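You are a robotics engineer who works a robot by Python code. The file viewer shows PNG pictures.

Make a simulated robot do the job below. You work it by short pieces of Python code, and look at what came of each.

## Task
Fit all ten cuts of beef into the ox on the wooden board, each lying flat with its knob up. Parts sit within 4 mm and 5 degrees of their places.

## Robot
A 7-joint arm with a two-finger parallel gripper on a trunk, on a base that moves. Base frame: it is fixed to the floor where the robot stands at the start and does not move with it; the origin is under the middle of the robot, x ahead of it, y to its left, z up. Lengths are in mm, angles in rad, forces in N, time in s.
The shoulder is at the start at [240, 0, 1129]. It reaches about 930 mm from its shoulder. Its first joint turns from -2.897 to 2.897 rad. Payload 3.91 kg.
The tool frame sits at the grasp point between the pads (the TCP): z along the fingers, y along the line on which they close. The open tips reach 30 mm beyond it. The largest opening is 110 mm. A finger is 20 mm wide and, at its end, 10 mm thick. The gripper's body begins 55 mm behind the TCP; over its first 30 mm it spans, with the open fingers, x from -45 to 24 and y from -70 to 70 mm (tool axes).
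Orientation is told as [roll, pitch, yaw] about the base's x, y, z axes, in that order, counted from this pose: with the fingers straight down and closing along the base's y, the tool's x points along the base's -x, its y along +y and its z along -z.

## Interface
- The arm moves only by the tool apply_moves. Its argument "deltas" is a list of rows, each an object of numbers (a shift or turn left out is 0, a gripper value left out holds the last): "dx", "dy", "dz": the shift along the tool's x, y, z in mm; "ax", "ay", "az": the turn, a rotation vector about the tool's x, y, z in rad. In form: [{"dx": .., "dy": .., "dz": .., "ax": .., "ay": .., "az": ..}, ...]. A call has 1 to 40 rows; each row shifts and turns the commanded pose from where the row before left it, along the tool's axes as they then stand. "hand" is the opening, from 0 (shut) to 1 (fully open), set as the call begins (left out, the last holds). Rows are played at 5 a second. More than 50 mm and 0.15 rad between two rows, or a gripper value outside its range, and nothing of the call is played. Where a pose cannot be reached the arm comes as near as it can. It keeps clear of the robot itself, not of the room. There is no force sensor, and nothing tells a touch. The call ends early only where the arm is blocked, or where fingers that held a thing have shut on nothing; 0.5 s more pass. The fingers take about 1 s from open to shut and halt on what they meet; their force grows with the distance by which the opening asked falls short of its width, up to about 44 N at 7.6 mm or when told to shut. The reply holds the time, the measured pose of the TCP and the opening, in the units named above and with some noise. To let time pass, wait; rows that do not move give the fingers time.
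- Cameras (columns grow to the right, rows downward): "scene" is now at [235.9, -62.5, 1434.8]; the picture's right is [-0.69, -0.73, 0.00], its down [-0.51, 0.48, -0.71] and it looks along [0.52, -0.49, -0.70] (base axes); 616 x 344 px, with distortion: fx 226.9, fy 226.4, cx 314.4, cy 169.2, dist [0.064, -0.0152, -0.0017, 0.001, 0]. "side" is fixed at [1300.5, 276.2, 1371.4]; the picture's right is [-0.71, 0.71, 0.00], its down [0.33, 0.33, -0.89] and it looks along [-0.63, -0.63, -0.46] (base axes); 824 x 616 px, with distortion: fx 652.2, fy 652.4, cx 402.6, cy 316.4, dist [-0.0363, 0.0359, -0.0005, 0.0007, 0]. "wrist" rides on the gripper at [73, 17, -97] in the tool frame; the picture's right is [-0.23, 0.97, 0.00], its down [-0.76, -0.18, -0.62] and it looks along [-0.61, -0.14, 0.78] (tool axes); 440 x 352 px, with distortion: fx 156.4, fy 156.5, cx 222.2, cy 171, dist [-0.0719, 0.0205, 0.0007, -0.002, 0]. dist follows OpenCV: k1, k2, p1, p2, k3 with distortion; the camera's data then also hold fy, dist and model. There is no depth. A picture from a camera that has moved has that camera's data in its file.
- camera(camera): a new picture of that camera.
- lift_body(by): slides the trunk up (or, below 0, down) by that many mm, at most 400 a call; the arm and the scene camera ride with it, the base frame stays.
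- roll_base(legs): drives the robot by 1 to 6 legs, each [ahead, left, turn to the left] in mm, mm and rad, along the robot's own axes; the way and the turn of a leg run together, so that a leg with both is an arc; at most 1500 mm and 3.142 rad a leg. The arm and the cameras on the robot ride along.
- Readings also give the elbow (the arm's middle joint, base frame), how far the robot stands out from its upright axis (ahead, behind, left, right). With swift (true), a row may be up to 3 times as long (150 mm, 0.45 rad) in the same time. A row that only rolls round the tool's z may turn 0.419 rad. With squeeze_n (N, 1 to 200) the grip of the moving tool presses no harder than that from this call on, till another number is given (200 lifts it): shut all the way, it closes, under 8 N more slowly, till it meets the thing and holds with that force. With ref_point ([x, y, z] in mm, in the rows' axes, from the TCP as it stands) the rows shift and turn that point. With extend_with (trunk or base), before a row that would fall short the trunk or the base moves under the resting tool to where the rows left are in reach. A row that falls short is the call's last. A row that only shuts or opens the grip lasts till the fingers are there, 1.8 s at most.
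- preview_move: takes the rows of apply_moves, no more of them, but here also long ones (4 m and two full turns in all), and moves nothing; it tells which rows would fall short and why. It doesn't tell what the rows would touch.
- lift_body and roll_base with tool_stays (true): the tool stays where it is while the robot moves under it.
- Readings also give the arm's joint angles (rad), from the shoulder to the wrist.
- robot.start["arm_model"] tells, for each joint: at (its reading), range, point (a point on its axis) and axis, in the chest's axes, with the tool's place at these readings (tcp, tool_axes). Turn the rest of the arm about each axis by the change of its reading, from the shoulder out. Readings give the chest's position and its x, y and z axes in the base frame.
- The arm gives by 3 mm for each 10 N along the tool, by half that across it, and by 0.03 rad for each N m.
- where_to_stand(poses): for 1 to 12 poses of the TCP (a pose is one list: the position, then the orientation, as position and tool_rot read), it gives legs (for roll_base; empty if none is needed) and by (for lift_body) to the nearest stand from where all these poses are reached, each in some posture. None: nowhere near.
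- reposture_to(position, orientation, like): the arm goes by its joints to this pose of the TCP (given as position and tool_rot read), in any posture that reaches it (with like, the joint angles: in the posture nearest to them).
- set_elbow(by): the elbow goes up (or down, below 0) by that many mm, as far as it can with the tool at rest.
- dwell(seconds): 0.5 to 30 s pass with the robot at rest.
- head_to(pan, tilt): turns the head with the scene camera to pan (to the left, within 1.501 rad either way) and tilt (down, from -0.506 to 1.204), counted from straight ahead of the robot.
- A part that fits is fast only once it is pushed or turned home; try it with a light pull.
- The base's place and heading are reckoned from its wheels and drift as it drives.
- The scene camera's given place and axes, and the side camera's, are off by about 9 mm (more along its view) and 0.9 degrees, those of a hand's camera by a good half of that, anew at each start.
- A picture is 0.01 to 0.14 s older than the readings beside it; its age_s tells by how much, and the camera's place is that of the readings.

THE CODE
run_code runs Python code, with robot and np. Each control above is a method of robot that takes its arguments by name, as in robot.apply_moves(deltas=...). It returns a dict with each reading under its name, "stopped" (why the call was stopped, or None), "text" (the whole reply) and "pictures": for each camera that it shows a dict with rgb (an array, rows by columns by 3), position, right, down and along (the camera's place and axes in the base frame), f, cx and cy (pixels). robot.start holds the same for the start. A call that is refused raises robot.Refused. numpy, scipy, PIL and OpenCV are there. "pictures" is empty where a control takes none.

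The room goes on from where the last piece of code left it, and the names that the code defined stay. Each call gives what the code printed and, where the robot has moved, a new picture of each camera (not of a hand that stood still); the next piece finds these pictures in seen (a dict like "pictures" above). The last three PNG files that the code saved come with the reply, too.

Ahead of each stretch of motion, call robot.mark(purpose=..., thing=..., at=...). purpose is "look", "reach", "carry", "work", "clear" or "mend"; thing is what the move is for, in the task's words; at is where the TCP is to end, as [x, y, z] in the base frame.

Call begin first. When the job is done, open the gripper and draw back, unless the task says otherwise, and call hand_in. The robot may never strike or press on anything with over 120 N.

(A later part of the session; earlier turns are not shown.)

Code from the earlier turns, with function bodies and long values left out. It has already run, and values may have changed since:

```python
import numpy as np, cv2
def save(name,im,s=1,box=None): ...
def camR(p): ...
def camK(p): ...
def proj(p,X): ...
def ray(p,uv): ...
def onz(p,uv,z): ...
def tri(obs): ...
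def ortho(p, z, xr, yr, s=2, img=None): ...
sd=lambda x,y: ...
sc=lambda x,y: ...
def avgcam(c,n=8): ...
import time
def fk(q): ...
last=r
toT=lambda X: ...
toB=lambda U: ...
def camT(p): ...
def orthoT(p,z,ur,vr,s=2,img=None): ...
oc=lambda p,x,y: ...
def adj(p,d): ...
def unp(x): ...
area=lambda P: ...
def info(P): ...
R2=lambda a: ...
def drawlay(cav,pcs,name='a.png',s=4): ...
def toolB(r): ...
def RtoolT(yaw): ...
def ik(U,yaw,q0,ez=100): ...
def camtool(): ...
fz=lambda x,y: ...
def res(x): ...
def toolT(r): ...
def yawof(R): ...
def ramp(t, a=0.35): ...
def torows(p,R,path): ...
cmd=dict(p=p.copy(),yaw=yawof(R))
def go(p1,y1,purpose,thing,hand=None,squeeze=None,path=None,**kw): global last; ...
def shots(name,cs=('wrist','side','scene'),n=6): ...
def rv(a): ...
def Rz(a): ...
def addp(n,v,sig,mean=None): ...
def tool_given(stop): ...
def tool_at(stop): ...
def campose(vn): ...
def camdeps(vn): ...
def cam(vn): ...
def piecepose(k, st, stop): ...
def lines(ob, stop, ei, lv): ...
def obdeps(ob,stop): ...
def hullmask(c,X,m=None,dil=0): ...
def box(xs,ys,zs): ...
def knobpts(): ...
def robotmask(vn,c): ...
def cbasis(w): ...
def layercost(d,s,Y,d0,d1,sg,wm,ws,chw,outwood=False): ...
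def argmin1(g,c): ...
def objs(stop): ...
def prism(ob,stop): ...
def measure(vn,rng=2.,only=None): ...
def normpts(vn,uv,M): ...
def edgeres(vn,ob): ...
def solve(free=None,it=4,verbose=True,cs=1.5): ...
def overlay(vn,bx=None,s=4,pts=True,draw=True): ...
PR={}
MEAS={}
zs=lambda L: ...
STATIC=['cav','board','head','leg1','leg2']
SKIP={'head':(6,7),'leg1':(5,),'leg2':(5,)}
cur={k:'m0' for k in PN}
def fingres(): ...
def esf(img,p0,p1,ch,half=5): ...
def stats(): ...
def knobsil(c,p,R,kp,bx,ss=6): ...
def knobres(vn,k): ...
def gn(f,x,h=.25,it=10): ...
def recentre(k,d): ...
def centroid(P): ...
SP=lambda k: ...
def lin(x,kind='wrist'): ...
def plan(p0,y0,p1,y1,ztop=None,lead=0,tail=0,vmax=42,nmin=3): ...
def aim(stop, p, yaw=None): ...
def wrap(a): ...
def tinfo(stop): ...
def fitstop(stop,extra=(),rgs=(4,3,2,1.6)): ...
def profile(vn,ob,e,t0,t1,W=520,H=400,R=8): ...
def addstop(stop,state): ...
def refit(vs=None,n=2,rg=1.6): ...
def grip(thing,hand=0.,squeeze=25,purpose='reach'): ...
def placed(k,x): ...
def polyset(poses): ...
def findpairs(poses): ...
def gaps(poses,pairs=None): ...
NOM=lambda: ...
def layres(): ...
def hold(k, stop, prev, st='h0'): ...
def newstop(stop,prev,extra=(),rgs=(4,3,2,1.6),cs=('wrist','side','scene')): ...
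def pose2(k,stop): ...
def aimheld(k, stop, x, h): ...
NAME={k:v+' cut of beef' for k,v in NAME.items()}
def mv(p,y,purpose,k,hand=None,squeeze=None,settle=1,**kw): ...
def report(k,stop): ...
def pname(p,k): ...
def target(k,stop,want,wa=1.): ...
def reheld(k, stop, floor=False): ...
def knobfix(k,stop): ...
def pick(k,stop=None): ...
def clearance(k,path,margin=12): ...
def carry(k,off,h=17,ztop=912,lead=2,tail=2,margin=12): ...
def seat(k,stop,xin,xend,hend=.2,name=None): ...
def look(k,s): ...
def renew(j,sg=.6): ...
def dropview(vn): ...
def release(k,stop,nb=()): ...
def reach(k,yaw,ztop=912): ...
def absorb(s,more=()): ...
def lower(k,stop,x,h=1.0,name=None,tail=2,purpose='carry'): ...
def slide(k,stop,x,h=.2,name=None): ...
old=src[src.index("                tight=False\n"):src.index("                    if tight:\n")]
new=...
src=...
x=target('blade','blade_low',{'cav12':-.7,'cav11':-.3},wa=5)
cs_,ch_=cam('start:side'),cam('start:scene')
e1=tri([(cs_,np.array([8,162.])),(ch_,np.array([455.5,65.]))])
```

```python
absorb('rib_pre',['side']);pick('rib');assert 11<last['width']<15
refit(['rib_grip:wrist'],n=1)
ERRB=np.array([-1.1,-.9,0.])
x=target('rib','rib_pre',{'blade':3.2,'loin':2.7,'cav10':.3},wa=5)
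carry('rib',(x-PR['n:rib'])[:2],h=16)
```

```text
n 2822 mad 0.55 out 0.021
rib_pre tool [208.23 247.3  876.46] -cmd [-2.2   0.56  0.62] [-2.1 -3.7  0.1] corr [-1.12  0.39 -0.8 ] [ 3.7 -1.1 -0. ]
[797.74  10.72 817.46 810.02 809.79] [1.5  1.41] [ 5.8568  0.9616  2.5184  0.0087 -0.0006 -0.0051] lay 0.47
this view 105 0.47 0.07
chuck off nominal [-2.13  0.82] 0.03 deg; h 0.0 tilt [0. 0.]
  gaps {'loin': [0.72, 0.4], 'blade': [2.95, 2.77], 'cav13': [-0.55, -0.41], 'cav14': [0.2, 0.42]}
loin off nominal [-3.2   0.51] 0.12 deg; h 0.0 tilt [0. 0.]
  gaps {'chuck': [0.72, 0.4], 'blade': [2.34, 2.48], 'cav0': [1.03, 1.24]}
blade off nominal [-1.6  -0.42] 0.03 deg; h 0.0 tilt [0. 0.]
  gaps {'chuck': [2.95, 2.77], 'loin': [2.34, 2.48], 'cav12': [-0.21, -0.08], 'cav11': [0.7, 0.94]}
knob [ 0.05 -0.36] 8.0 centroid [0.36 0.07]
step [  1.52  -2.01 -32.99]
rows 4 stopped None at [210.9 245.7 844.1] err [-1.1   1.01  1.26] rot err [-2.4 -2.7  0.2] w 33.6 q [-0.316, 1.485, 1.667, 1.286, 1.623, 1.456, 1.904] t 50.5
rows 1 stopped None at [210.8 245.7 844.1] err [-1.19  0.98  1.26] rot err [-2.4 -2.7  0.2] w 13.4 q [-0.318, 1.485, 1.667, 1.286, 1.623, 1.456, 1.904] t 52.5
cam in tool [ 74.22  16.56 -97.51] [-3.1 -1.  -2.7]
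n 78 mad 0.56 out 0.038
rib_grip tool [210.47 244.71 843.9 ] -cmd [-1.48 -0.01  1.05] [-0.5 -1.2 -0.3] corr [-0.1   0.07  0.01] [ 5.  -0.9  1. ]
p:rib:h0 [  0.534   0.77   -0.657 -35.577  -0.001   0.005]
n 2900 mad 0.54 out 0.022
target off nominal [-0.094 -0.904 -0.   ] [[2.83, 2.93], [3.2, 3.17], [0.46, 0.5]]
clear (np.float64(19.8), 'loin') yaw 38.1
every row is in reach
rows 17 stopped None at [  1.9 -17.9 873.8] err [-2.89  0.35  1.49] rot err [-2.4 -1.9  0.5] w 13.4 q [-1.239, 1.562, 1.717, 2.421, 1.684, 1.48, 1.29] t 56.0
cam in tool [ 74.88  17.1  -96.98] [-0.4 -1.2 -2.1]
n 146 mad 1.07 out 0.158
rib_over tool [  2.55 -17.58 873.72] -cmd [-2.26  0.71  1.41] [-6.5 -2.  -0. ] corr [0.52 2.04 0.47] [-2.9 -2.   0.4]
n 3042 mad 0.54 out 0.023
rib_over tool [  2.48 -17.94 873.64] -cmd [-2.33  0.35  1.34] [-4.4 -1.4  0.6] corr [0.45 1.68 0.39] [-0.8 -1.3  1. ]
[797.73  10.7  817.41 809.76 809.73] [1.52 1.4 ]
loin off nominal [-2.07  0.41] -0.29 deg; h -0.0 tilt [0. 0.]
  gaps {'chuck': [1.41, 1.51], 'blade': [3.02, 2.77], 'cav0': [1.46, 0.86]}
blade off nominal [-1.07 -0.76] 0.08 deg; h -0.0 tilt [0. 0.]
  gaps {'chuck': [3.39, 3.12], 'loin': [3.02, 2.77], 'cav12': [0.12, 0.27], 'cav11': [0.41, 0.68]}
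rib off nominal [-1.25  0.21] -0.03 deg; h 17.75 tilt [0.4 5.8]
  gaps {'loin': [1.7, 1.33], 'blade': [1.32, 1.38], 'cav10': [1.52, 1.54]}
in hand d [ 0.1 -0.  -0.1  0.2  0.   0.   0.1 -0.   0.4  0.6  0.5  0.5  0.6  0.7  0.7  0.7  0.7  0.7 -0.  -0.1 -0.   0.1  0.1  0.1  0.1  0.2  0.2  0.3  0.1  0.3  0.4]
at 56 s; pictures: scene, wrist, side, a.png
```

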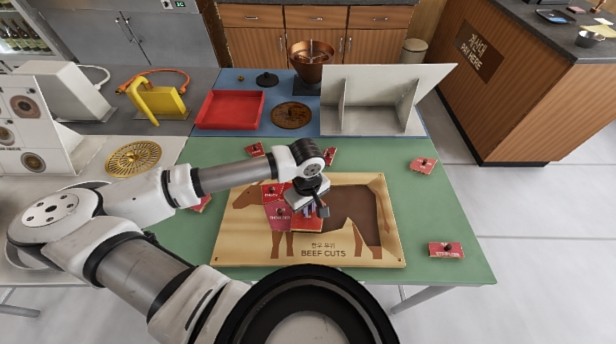

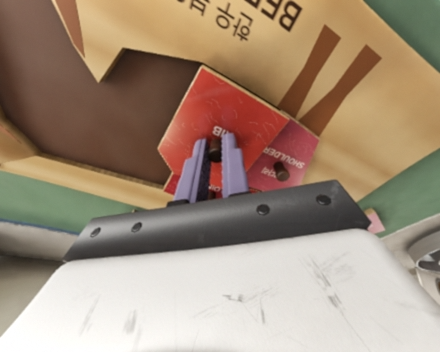

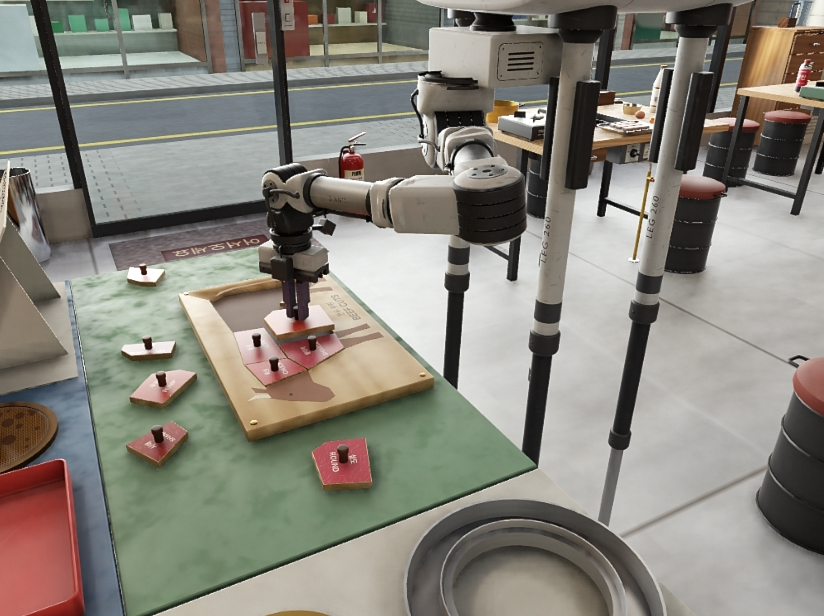

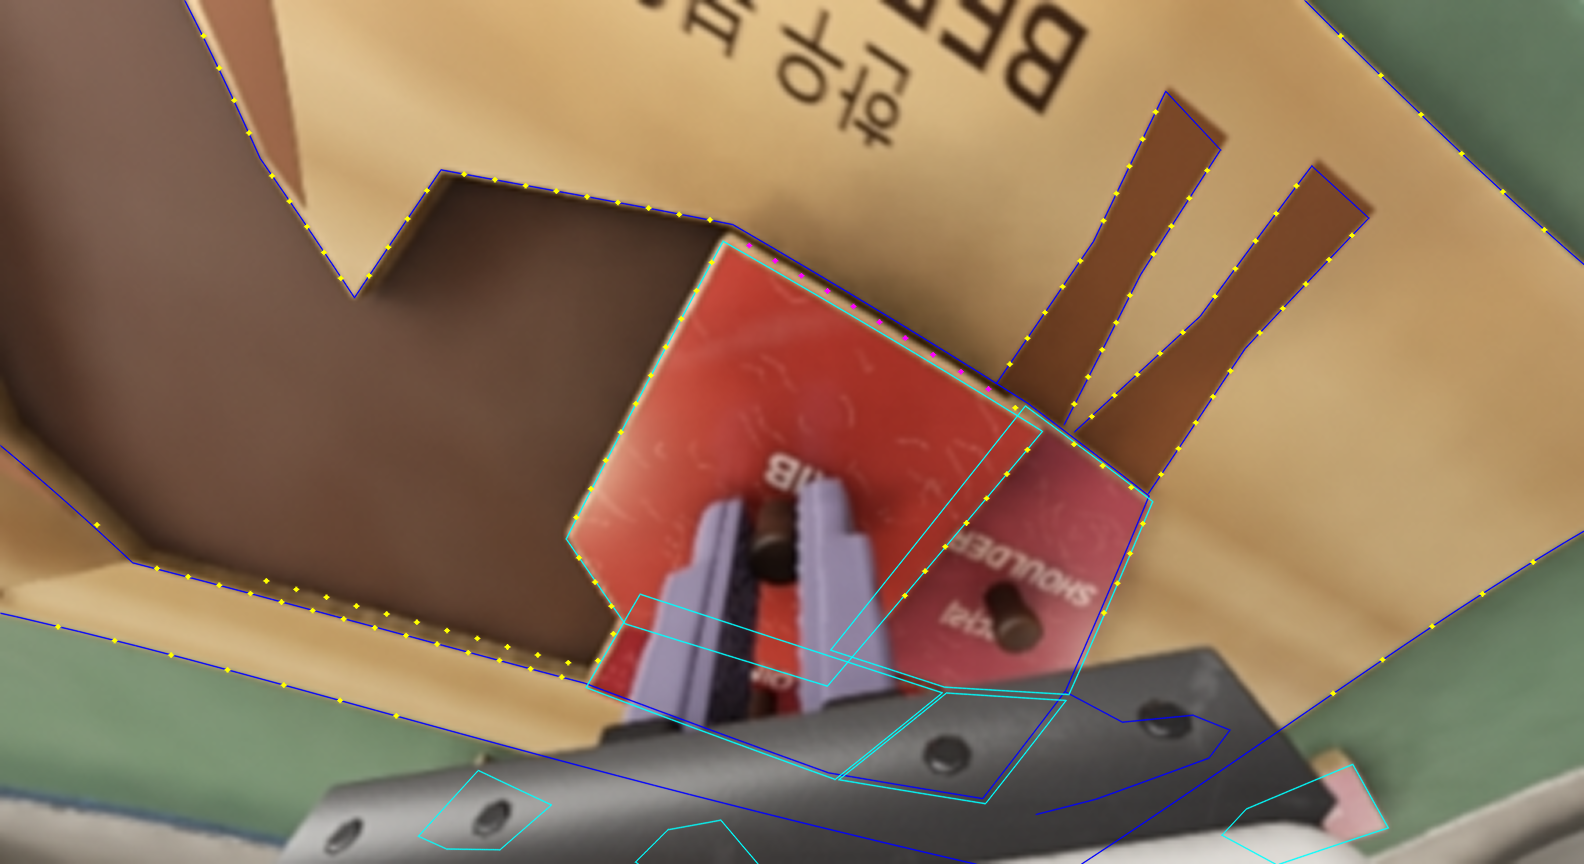

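```python
def insert(k,stop,wps,name=None,purpose='carry'):
    path=[aimheld(k,stop,x,h) for x,h in wps];path.append(path[-1])
    print('rows',[(p-cmd['p']).round(1).tolist() for p,y in path[:-1]],round(path[-1][1]-cmd['yaw'],4))
    go(*path[-1],purpose,NAME[k],path=path);look(k,name or k+'_home')
xa=target('rib','rib_over',{'blade':2.8,'loin':2.6,'cav10':.4},wa=5);xb=target('rib','rib_over',{'blade':2.5,'loin':.9,'cav10':2.1},wa=5);xc=target('rib','rib_over',{'blade':0.3,'cav10':.3},wa=5)
insert('rib','rib_over',[(xa,16),(xa,13),(xa,10),(xb,7.3),(xb,4.5),((xb+xc)/2,1.5),(xc,0)])
```

```text
target off nominal [ 0.111 -0.92  -0.001] [[2.83, 2.51], [2.73, 2.86], [0.49, 0.45]]
target off nominal [-0.047  0.783 -0.001] [[1.12, 0.8], [2.43, 2.56], [2.18, 2.15]]
target off nominal [-2.397 -0.96  -0.   ] [[0.28, 0.32], [0.28, 0.32]]
rows [[1.4, -1.1, -1.7], [1.4, -1.1, -4.7], [1.4, -1.1, -7.7], [1.2, 0.6, -10.4], [1.2, 0.6, -13.2], [0.0, -0.3, -16.2], [-1.2, -1.2, -17.7]] 0.0003
rows 8 stopped None at [  2.3 -18.  855.7] err [-1.39  1.42  1.14] rot err [-0.2 -1.4  2.2] w 13.4 q [-1.237, 1.545, 1.77, 2.414, 1.738, 1.457, 1.286] t 57.7
cam in tool [ 75.7   17.77 -97.14] [-1.9 -1.5 -0.7]
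n 157 mad 0.6 out 0.019
rib_home tool [  2.5  -18.55 855.89] -cmd [-1.16  0.91  1.33] [-2.  -2.2  2.2] corr [0.11 2.37 0.68] [ 0.5 -1.4 -0.4]
n 157 mad 0.42 out 0.013
rib_home tool [  2.5  -18.55 855.89] -cmd [-1.16  0.91  1.33] [-2.  -2.2  2.2] corr [0.11 2.37 0.68] [ 0.5 -1.5 -0.4]
loin d [0.4 0.2]
blade d [ 0.2  0.3  1.   1.   1.1  0.7  0.5 -0.1 -0.2 -0.1  0.  -0.  -0.1 -0.2 -0.3]
rib off nominal [-1.12 -0.7 ] -0.02 deg; h 0.28 tilt [ 5.7 -5.9]
  gaps {'loin': [2.61, 2.24], 'blade': [1.53, 1.58], 'cav10': [0.61, 0.64]}
in hand change [-0.172 -0.348 -0.002  0.284  0.011 -0.001]
at 58 s; pictures: scene, wrist, side, a.png
```

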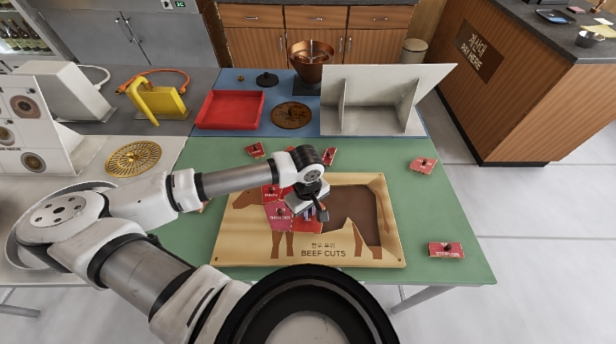

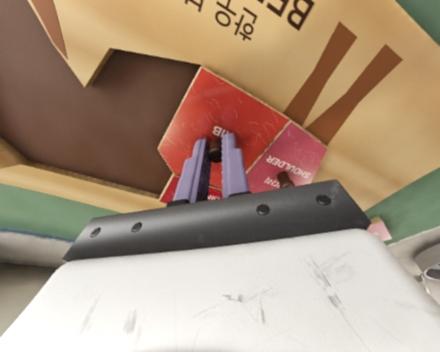

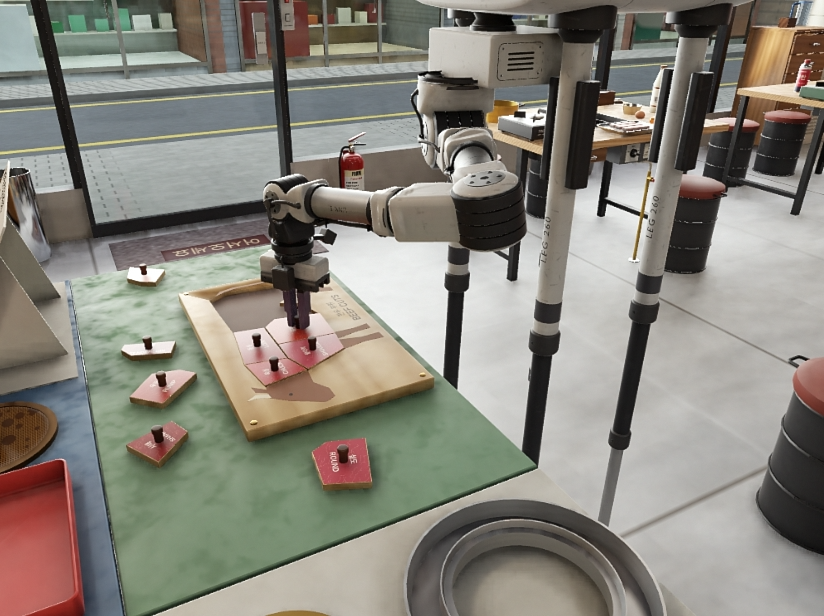

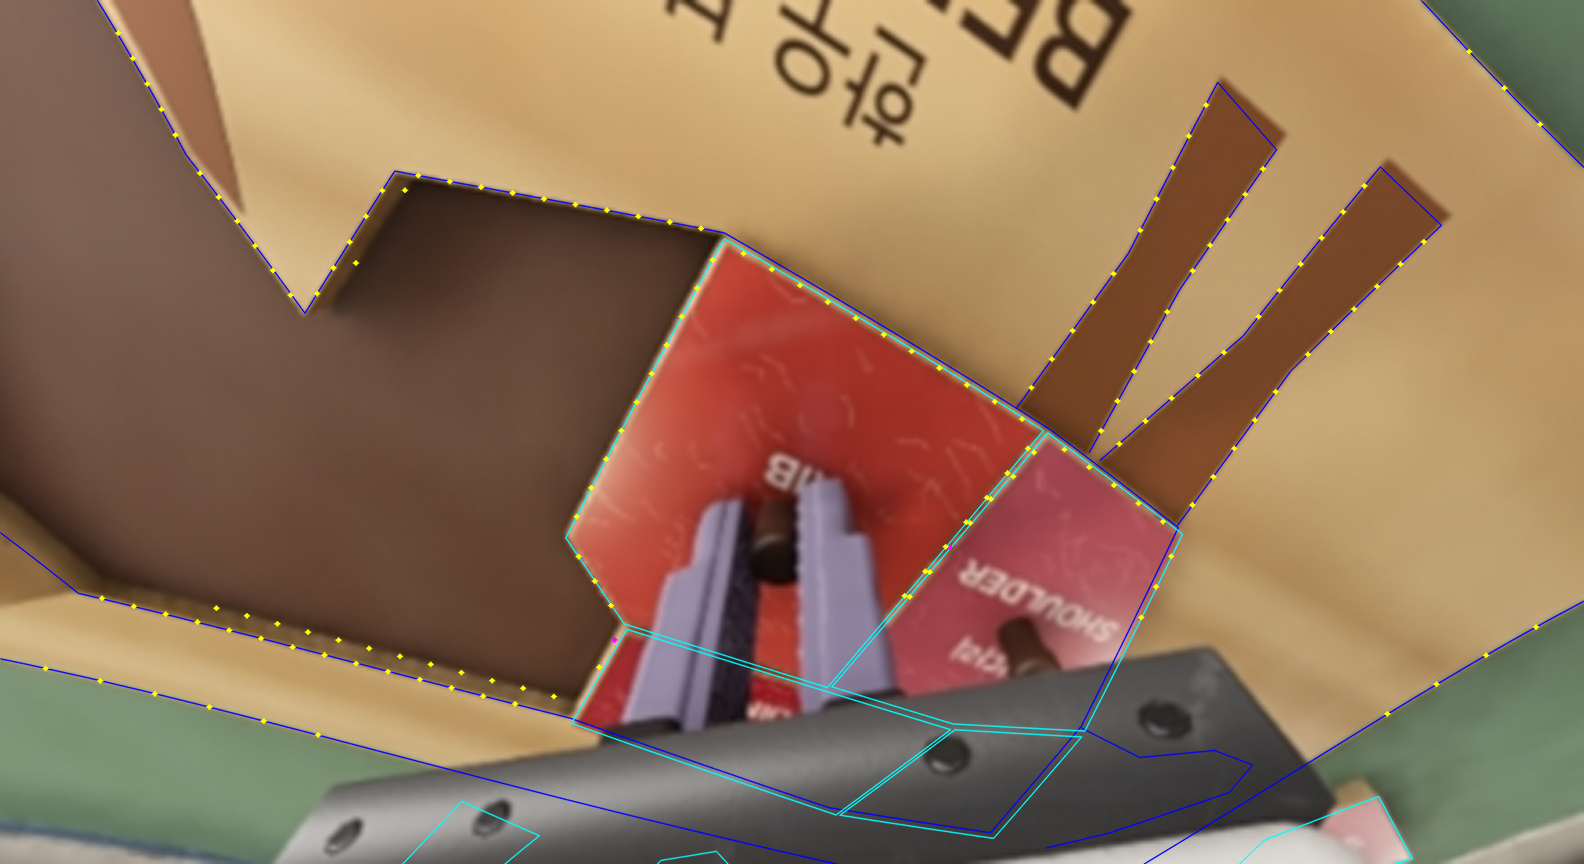

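```python
ERRB=np.array([-1.5,0,.6])
release('rib','rib_home',['blade','loin']);reach('shank',70)
```

```text
rows 1 stopped None at [  1.9 -20.2 854.6] err [-1.78 -0.69  0.04] rot err [-0.2 -1.4  2.2] w 32.5 q [-1.239, 1.543, 1.773, 2.417, 1.742, 1.456, 1.285] t 58.5
rows 16 stopped None at [-196.3  256.2  875.8] err [-0.47 -0.77 -0.04] rot err [-1.  -2.8 -1.7] w 32.5 q [-0.953, 1.524, 1.639, 1.229, 1.59, 1.491, 1.644] t 62.0
cam in tool [ 73.75  17.22 -95.98] [-1.7 -2.4  0.2]
n 67 mad 1.05 out 0.075
shank_pre tool [-195.09  255.44  874.98] -cmd [ 0.73 -1.54 -0.86] [ 1.3 -2.3  0. ] corr [1.3  0.52 0.82] [4.7 1.  0.1]
at 62 s; pictures: scene, wrist, side, a.png, b.png
```

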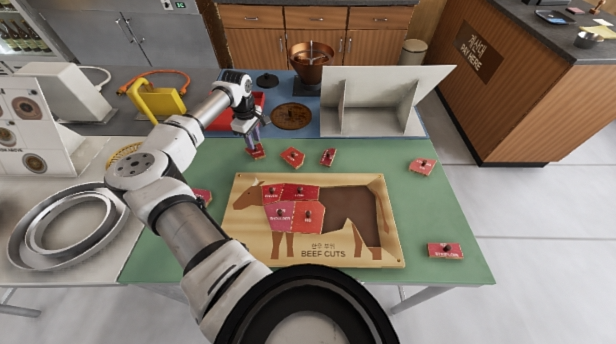

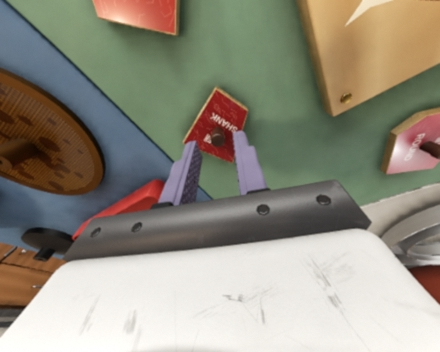

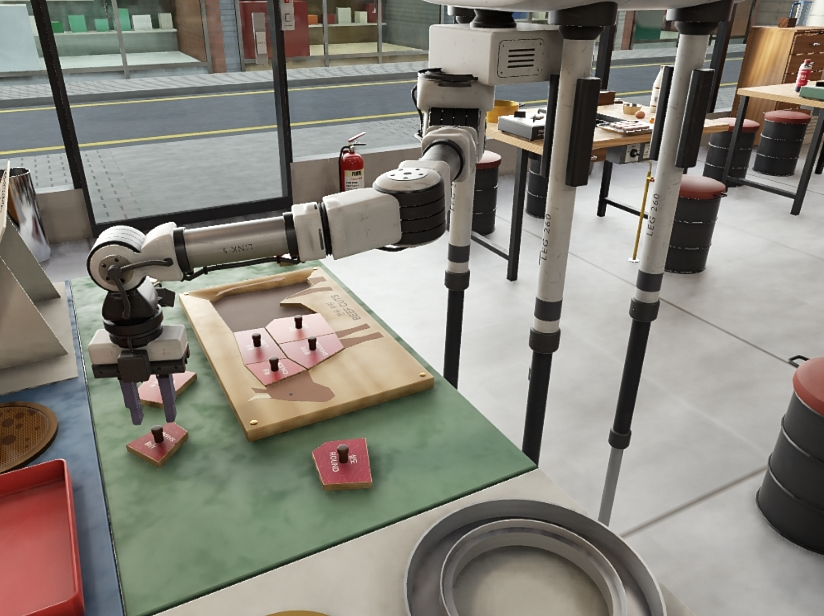

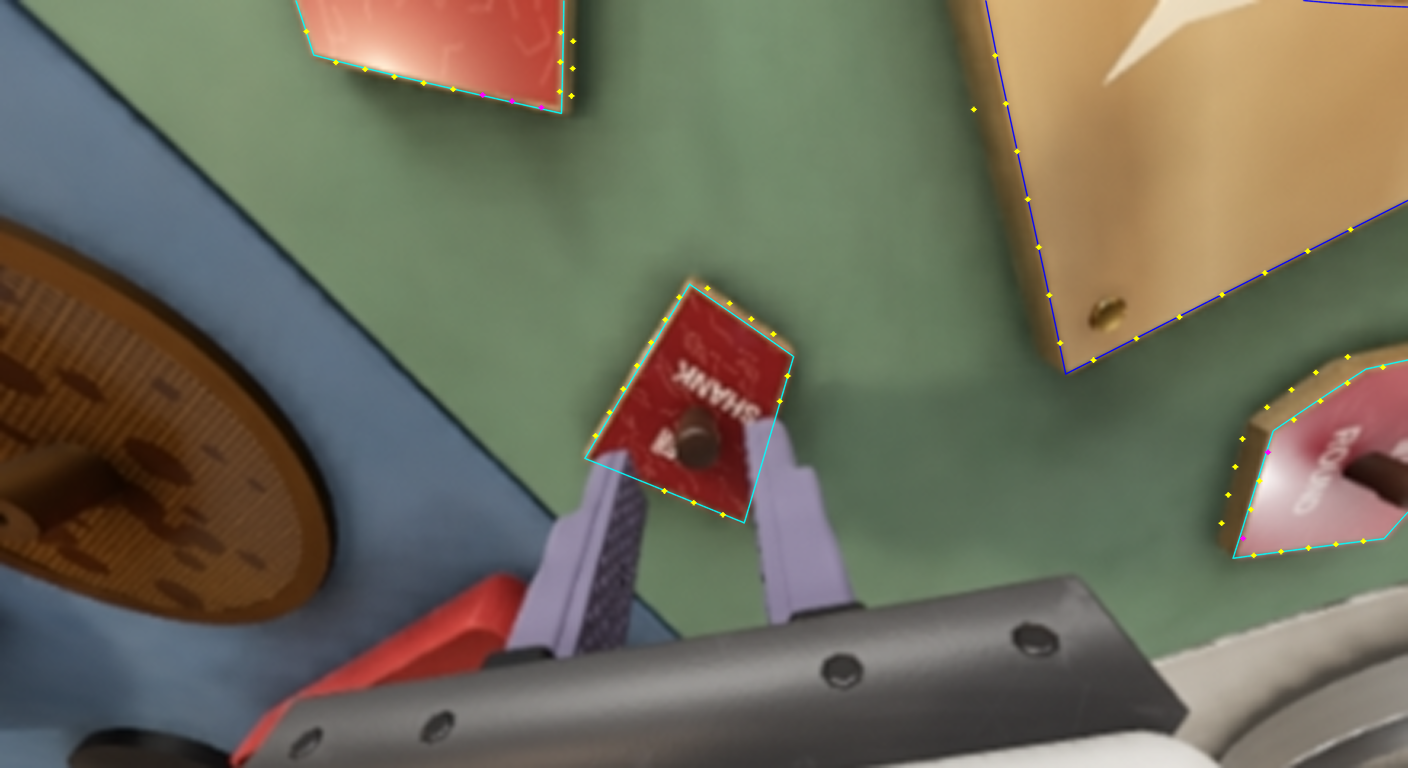

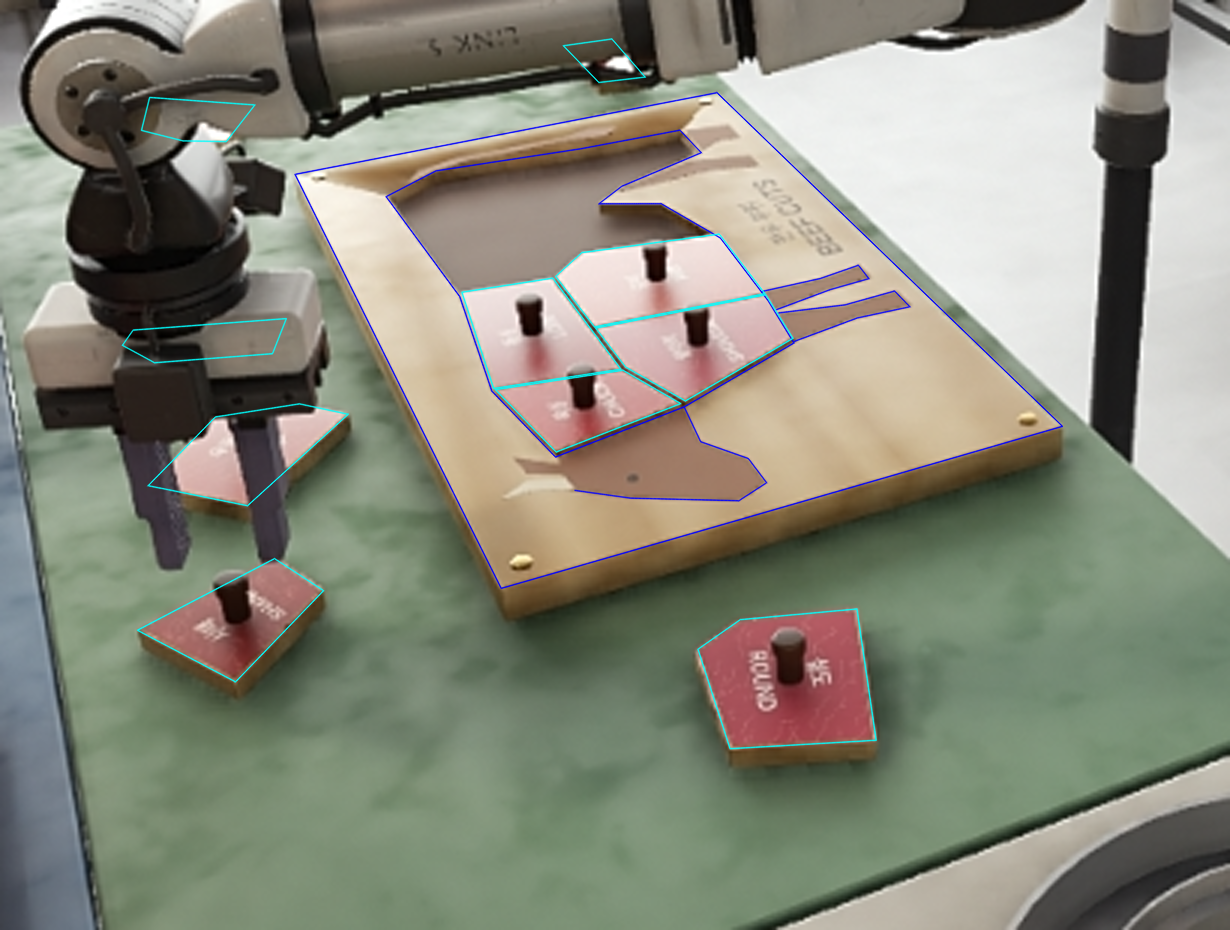

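```python
absorb('shank_pre');pick('shank');assert 11<last['width']<15
refit(['shank_grip:wrist'],n=1)
x=target('shank','shank_pre',{'cav5':10,'cav4':3,'cav6':3},wa=5)
carry('shank',(x-PR['n:shank'])[:2],h=14)
```

```text
n 3108 mad 0.56 out 0.021
shank_pre tool [-195.25  255.57  874.87] -cmd [ 0.57 -1.41 -0.97] [-0.3 -3.   0.2] corr [1.14 0.65 0.71] [3.1 0.2 0.3]
[797.77  10.69 817.43 809.8  809.75] [1.52 1.41] [ 5.746   0.9693  2.4279  0.0086 -0.0006 -0.005 ] lay 0.56
this view 66 0.62 0.0
chuck off nominal [-2.01  0.7 ] -0.05 deg; h 0.0 tilt [0. 0.]
  gaps {'loin': [1.42, 1.49], 'blade': [3.39, 3.13], 'cav13': [-0.43, -0.37], 'cav14': [0.38, 0.51]}
loin off nominal [-2.11  0.42] -0.29 deg; h 0.0 tilt [0. 0.]
  gaps {'chuck': [1.42, 1.49], 'blade': [3.03, 2.81], 'rib': [2.65, 2.29], 'cav0': [1.45, 0.87]}
blade off nominal [-1.05 -0.76] 0.05 deg; h 0.0 tilt [0. 0.]
  gaps {'chuck': [3.39, 3.13], 'loin': [3.03, 2.81], 'rib': [1.56, 1.55], 'cav12': [0.15, 0.28], 'cav11': [0.43, 0.68]}
rib off nominal [-1.09 -0.74] -0.03 deg; h 0.0 tilt [0. 0.]
  gaps {'loin': [2.65, 2.29], 'blade': [1.56, 1.55], 'cav10': [0.62, 0.57]}
knob [-0.96  0.32] 6.6 centroid [0.02 0.01]
step [ -2.44   1.64 -31.41]
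rows 4 stopped None at [-197.9  259.1  845. ] err [0.35 0.44 0.57] rot err [-0.7 -1.9 -1.7] w 32.5 q [-0.939, 1.485, 1.665, 1.192, 1.613, 1.45, 1.662] t 63.2
rows 1 stopped None at [-197.8  259.1  844.9] err [0.44 0.47 0.47] rot err [-0.7 -1.9 -1.7] w 13.6 q [-0.939, 1.485, 1.667, 1.192, 1.613, 1.45, 1.662] t 64.6
cam in tool [ 72.92  17.9  -97.05] [-2.7 -2.3 -0.3]
n 57 mad 0.61 out 0.07
shank_grip tool [-197.57  258.48  844.93] -cmd [ 0.69 -0.14  0.51] [ 0.3 -2.2 -1.1] corr [1.27 1.08 0.68] [ 4.1  0.9 -0.6]
p:shank:h0 [  0.013  -0.714  -0.794 -36.617   0.006  -0.001]
n 3166 mad 0.56 out 0.024
target off nominal [-1.498  8.536 -0.001] [[2.99, 3.31], [10.0, 9.88], [3.2, 3.08]]
clear (np.float64(20.2), 'loin') yaw 46.4
every row is in reach
rows 23 stopped None at [172.5 -57.  870.3] err [-3.24  2.31 -0.17] rot err [ 2.1  0.8 -3. ] w 13.6 q [-0.674, 1.541, 1.735, 2.409, 1.714, 1.485, 0.59] t 69.4
cam in tool [ 76.65  17.36 -96.97] [-0.5 -1.1 -0.4]
n 96 mad 1.62 out 0.208
shank_over tool [173.49 -57.95 869.48] -cmd [-2.2   1.34 -0.99] [-0.1  0.6 -2.3] corr [-0.43  2.1  -0.24] [-1.1 -0.8  0.3]
n 3267 mad 0.57 out 0.025
shank_over tool [173.39 -57.76 869.44] -cmd [-2.3   1.53 -1.03] [ 0.6  1.2 -1.2] corr [-0.52  2.29 -0.29] [-0.4 -0.2  1.5]
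[797.92  10.69 817.6  810.01 809.95] [1.47 1.33]
shank off nominal [-2.02 10.17] 0.36 deg; h 12.29 tilt [ 4.6 -4.5]
  gaps {'cav6': [2.69, 3.33], 'cav5': [11.61, 11.69], 'cav4': [3.32, 3.85]}
in hand d [ 0.5  0.3 -0.2  0.3  0.1 -0.1  0.1  0.2  0.   0.1  0.1  0.1  0.   0.   0.   0.1 -0.   0. ]
at 69 s; pictures: scene, wrist, side, a.png
```

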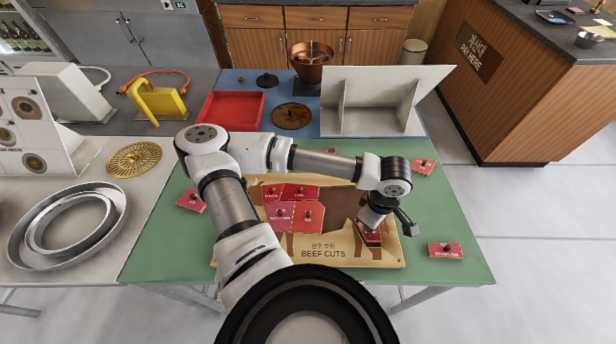

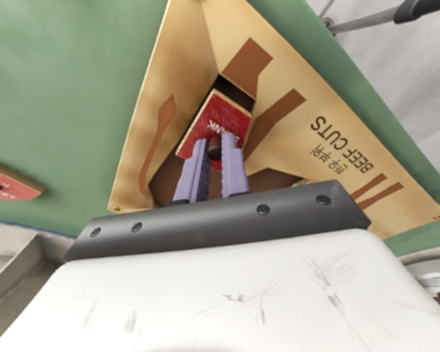

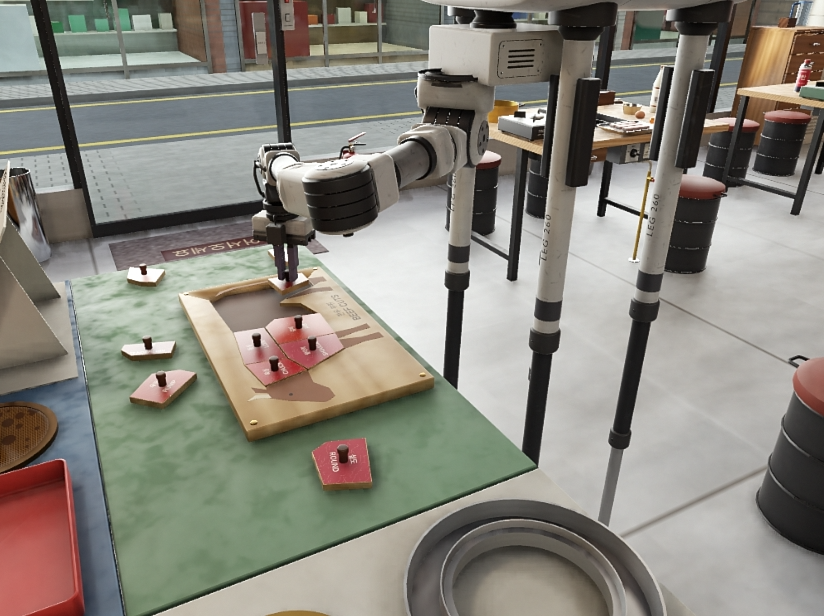

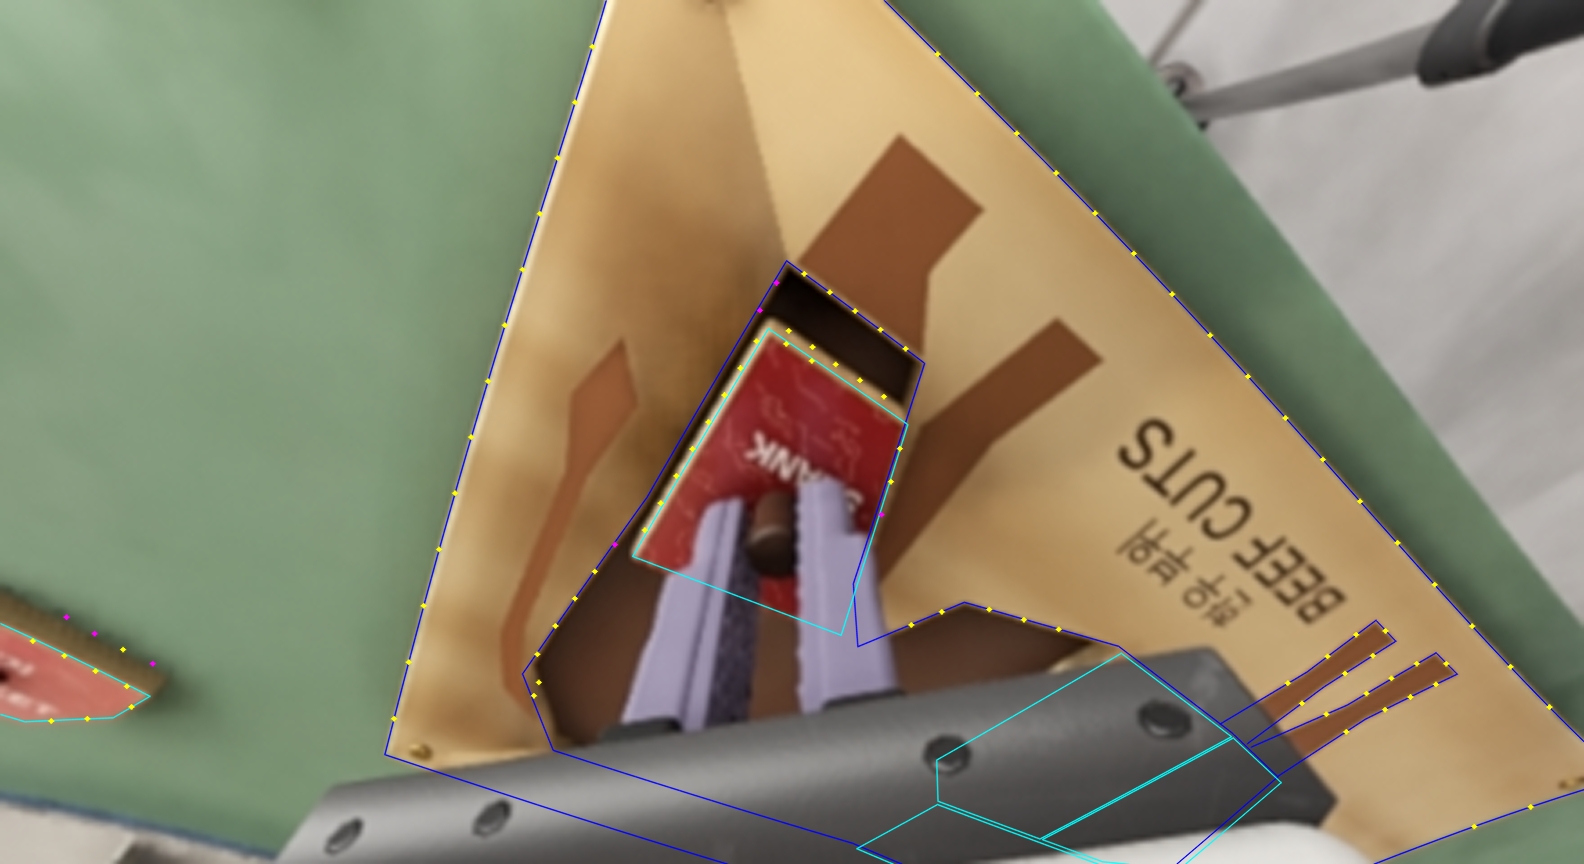

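```python
src=src.replace("                    elif wd<2.5:\n","                    elif wd<2.5 or (k=='cav' and e in(9,10,11)):\n");exec(src)
c=cam('shank_over:wrist');zz=lambda L:onz(c,[[(x+.5)/3.6-.5,(y+.5)/3.6-.5] for x,y in L],PR['z'][2]+.3)[:,:2]
addp('s:leg3',zz([(798,262),(900,133),(985,210),(930,272),(924,350)]),3);addp('s:leg4',zz([(921,428),(1058,317),(1103,360),(992,442),(915,540)]),3)
STATIC+=['leg3','leg4'];SKIP.update(leg3=(4,),leg4=(4,))
t=time.time();refit(n=2,rg=2.);print(time.time()-t,PR['z'].round(2),PR['gap'].round(2),np.std(layres()).round(2));tinfo('shank_over');report('shank','shank_over')
M=MEAS['shank_over:wrist',('cav',None)];print(list(zip(M['e'].tolist(),M['d'].round(1).tolist())))
xin=target('shank','shank_over',{'cav5':11,'cav4':3.3,'cav6':3.3},wa=5);xe=target('shank','shank_over',{'cav5':-.3,'cav4':1.1,'cav6':1.1},wa=5)
insert('shank','shank_over',[(xin,11),(xin,8),(xin,4),(xin*.9+xe*.1,1.2),(xin*.55+xe*.45,.6),(xin*.15+xe*.85,.3),(xe,0)])
```

```text
n 3292 mad 0.55 out 0.024
9.279403448104858 [797.92  10.69 817.59 809.96 809.83] [1.46 1.3 ] 0.64
shank_over tool [173.25 -57.76 869.51] -cmd [-2.44  1.53 -0.96] [-0.1  0.6 -1.1] corr [-0.66  2.29 -0.21] [-1.1 -0.8  1.5]
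shank off nominal [-1.89 10.07] 0.53 deg; h 12.43 tilt [ 3.8 -3.4]
  gaps {'cav6': [2.62, 3.22], 'cav5': [11.48, 11.69], 'cav4': [2.86, 3.85]}
[(4, 0.1), (4, 0.1), (4, 0.1), (5, 0.1), (5, 0.2), (8, -0.1), (8, -0.1), (8, -0.1), (8, -0.1), (8, -0.1), (9, 0.2), (10, 0.3), (10, 0.1), (10, -0.1), (10, -0.2), (10, 0.1)]
target off nominal [-1.631  9.647 -0.001] [[3.12, 3.0], [11.2, 10.99], [2.96, 3.19]]
target off nominal [ 0.267 -1.602 -0.002] [[0.8, 0.66], [-0.04, -0.26], [0.65, 0.86]]
rows [[0.3, -0.4, -1.4], [0.3, -0.4, -4.4], [0.3, -0.4, -8.4], [0.5, -1.5, -11.2], [1.1, -5.5, -11.8], [1.9, -10.0, -12.1], [2.2, -11.7, -12.4]] -0.0109
rows 8 stopped None at [177.4 -70.4 860.4] err [-0.48  0.53  2.36] rot err [6.3 5.  3. ] w 13.6 q [-0.653, 1.529, 1.768, 2.424, 1.751, 1.478, 0.555] t 71.3
cam in tool [ 71.69  17.04 -96.39] [-3.4 -1.2 -0.9]
n 97 mad 0.57 out 0.041
shank_home tool [176.85 -68.53 858.97] -cmd [-1.    2.43  0.94] [2.1 4.5 2.9] corr [ 1.25  1.53 -0.08] [-0.5  0.1 -0.1]
n 101 mad 0.58 out 0.02
shank_home tool [176.85 -68.53 858.98] -cmd [-1.    2.43  0.94] [2.1 4.5 2.9] corr [ 1.25  1.53 -0.08] [-0.5  0.1 -0.1]
shank off nominal [ 0.96 -0.36] -0.97 deg; h 1.92 tilt [ 25.4 -10.5]
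  gaps {'cav6': [2.49, 1.31], 'cav5': [1.41, 0.59], 'cav4': [0.56, -0.33]}
in hand change [-0.231  0.607 -0.019  0.023  0.016  0.009]
at 71 s; pictures: scene, wrist, side, a.png
```

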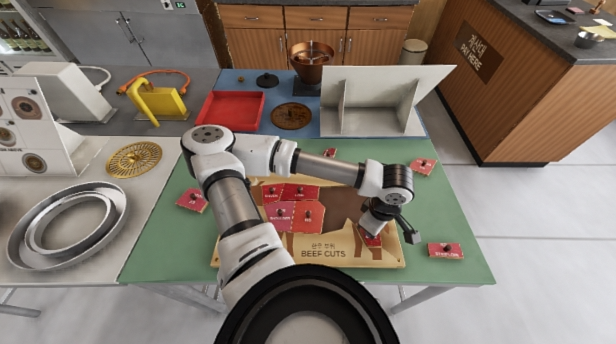

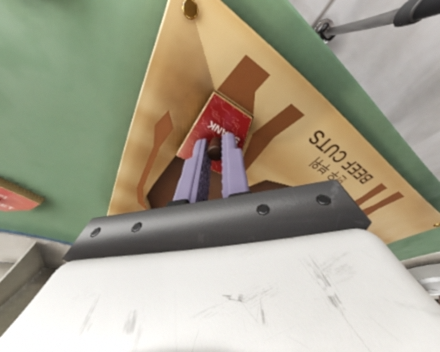

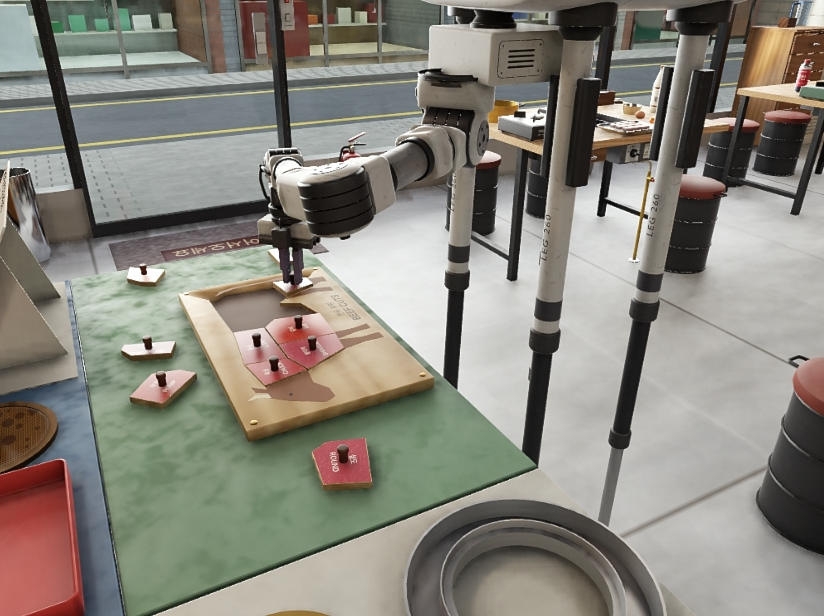

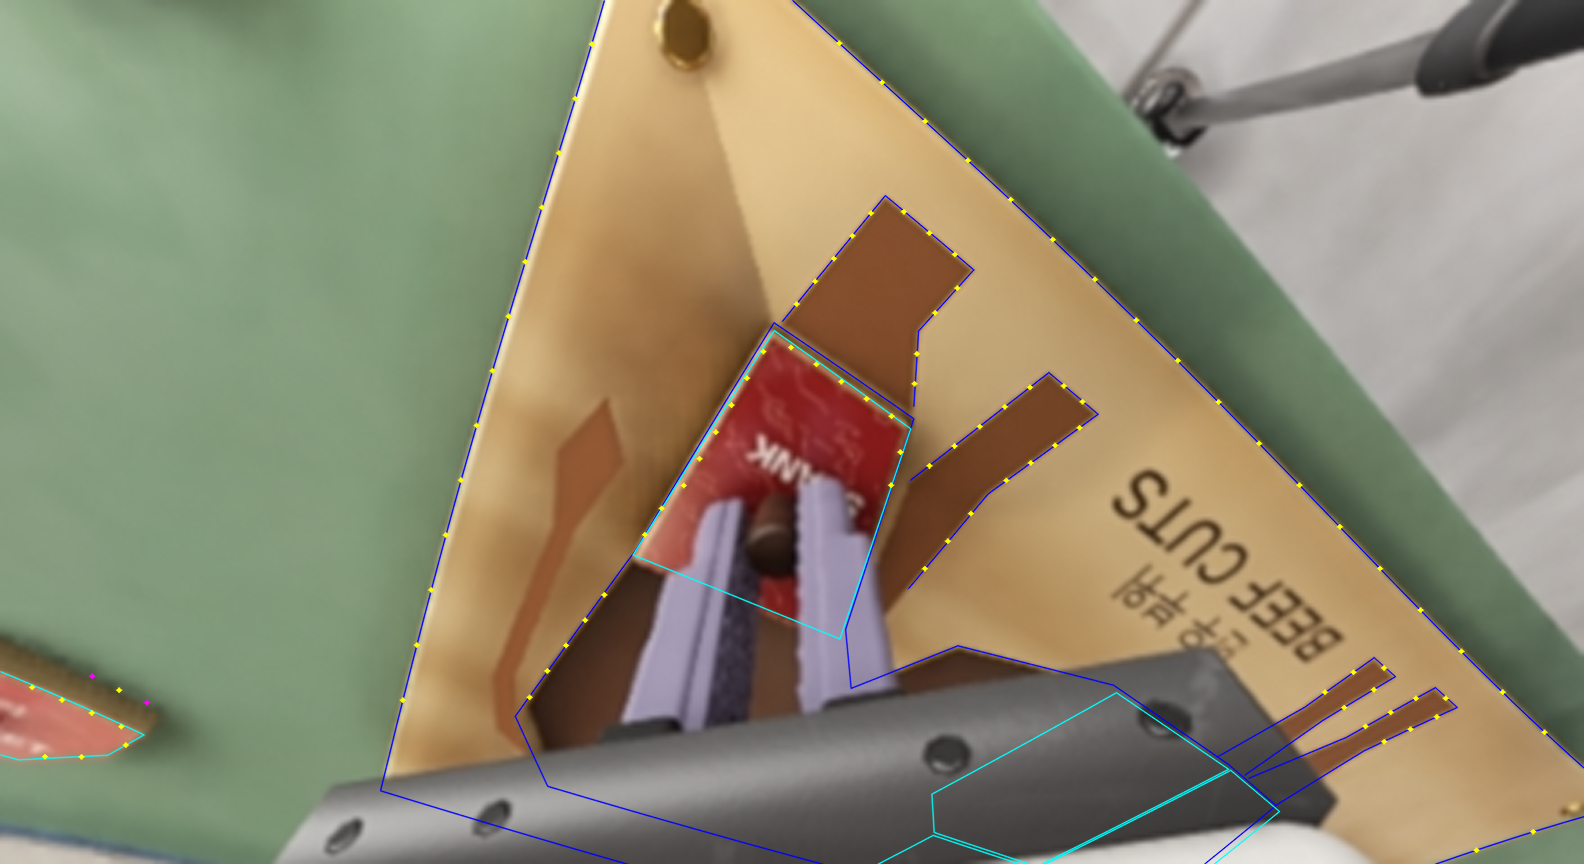

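```python
def release(k,stop,nb=(),dz=0):
    x=pose2(k,stop);st='b%d'%sum(n.startswith('p:%s:b'%k) for n in PR)
    addp('p:%s:%s'%(k,st),x,np.array([.6,.6,.015]));cur[k]=st;dropview(stop+':wrist')
    for j in nb: renew(j)
    p=cmd['p']-[0,0,dz];go(p,cmd['yaw'],'clear',NAME[k],hand=0.3,path=[(p,cmd['yaw'])]*(2 if dz else 1));assert last['width']>27
ERRB=np.array([0,-1,0.])
release('shank','shank_home',dz=1.5);reach('round',118)
```

```text
rows 2 stopped None at [177.7 -70.7 856.7] err [-0.2   0.3   0.16] rot err [ 3.6 -2.1 -1. ] w 33.5 q [-0.656, 1.525, 1.775, 2.428, 1.759, 1.471, 0.555] t 72.2
rows 23 stopped None at [-352.2   50.1  878.3] err [-0.61  1.3   1.69] rot err [-4.1  1.2  0.5] w 33.5 q [-1.597, 1.543, 1.67, 1.684, 1.613, 1.48, 0.99] t 77.0
cam in tool [ 74.4   18.61 -97.67] [-0.7  0.4 -0.7]
n 35 mad 1.32 out 0.257
round_pre tool [-350.72   49.68  876.99] -cmd [0.91 0.88 0.38] [-3.5  1.2  0.4] corr [-0.42  1.13 -1.42] [0.5 0.7 0.7]
at 77 s; pictures: scene, wrist, side, a.png, b.png
```

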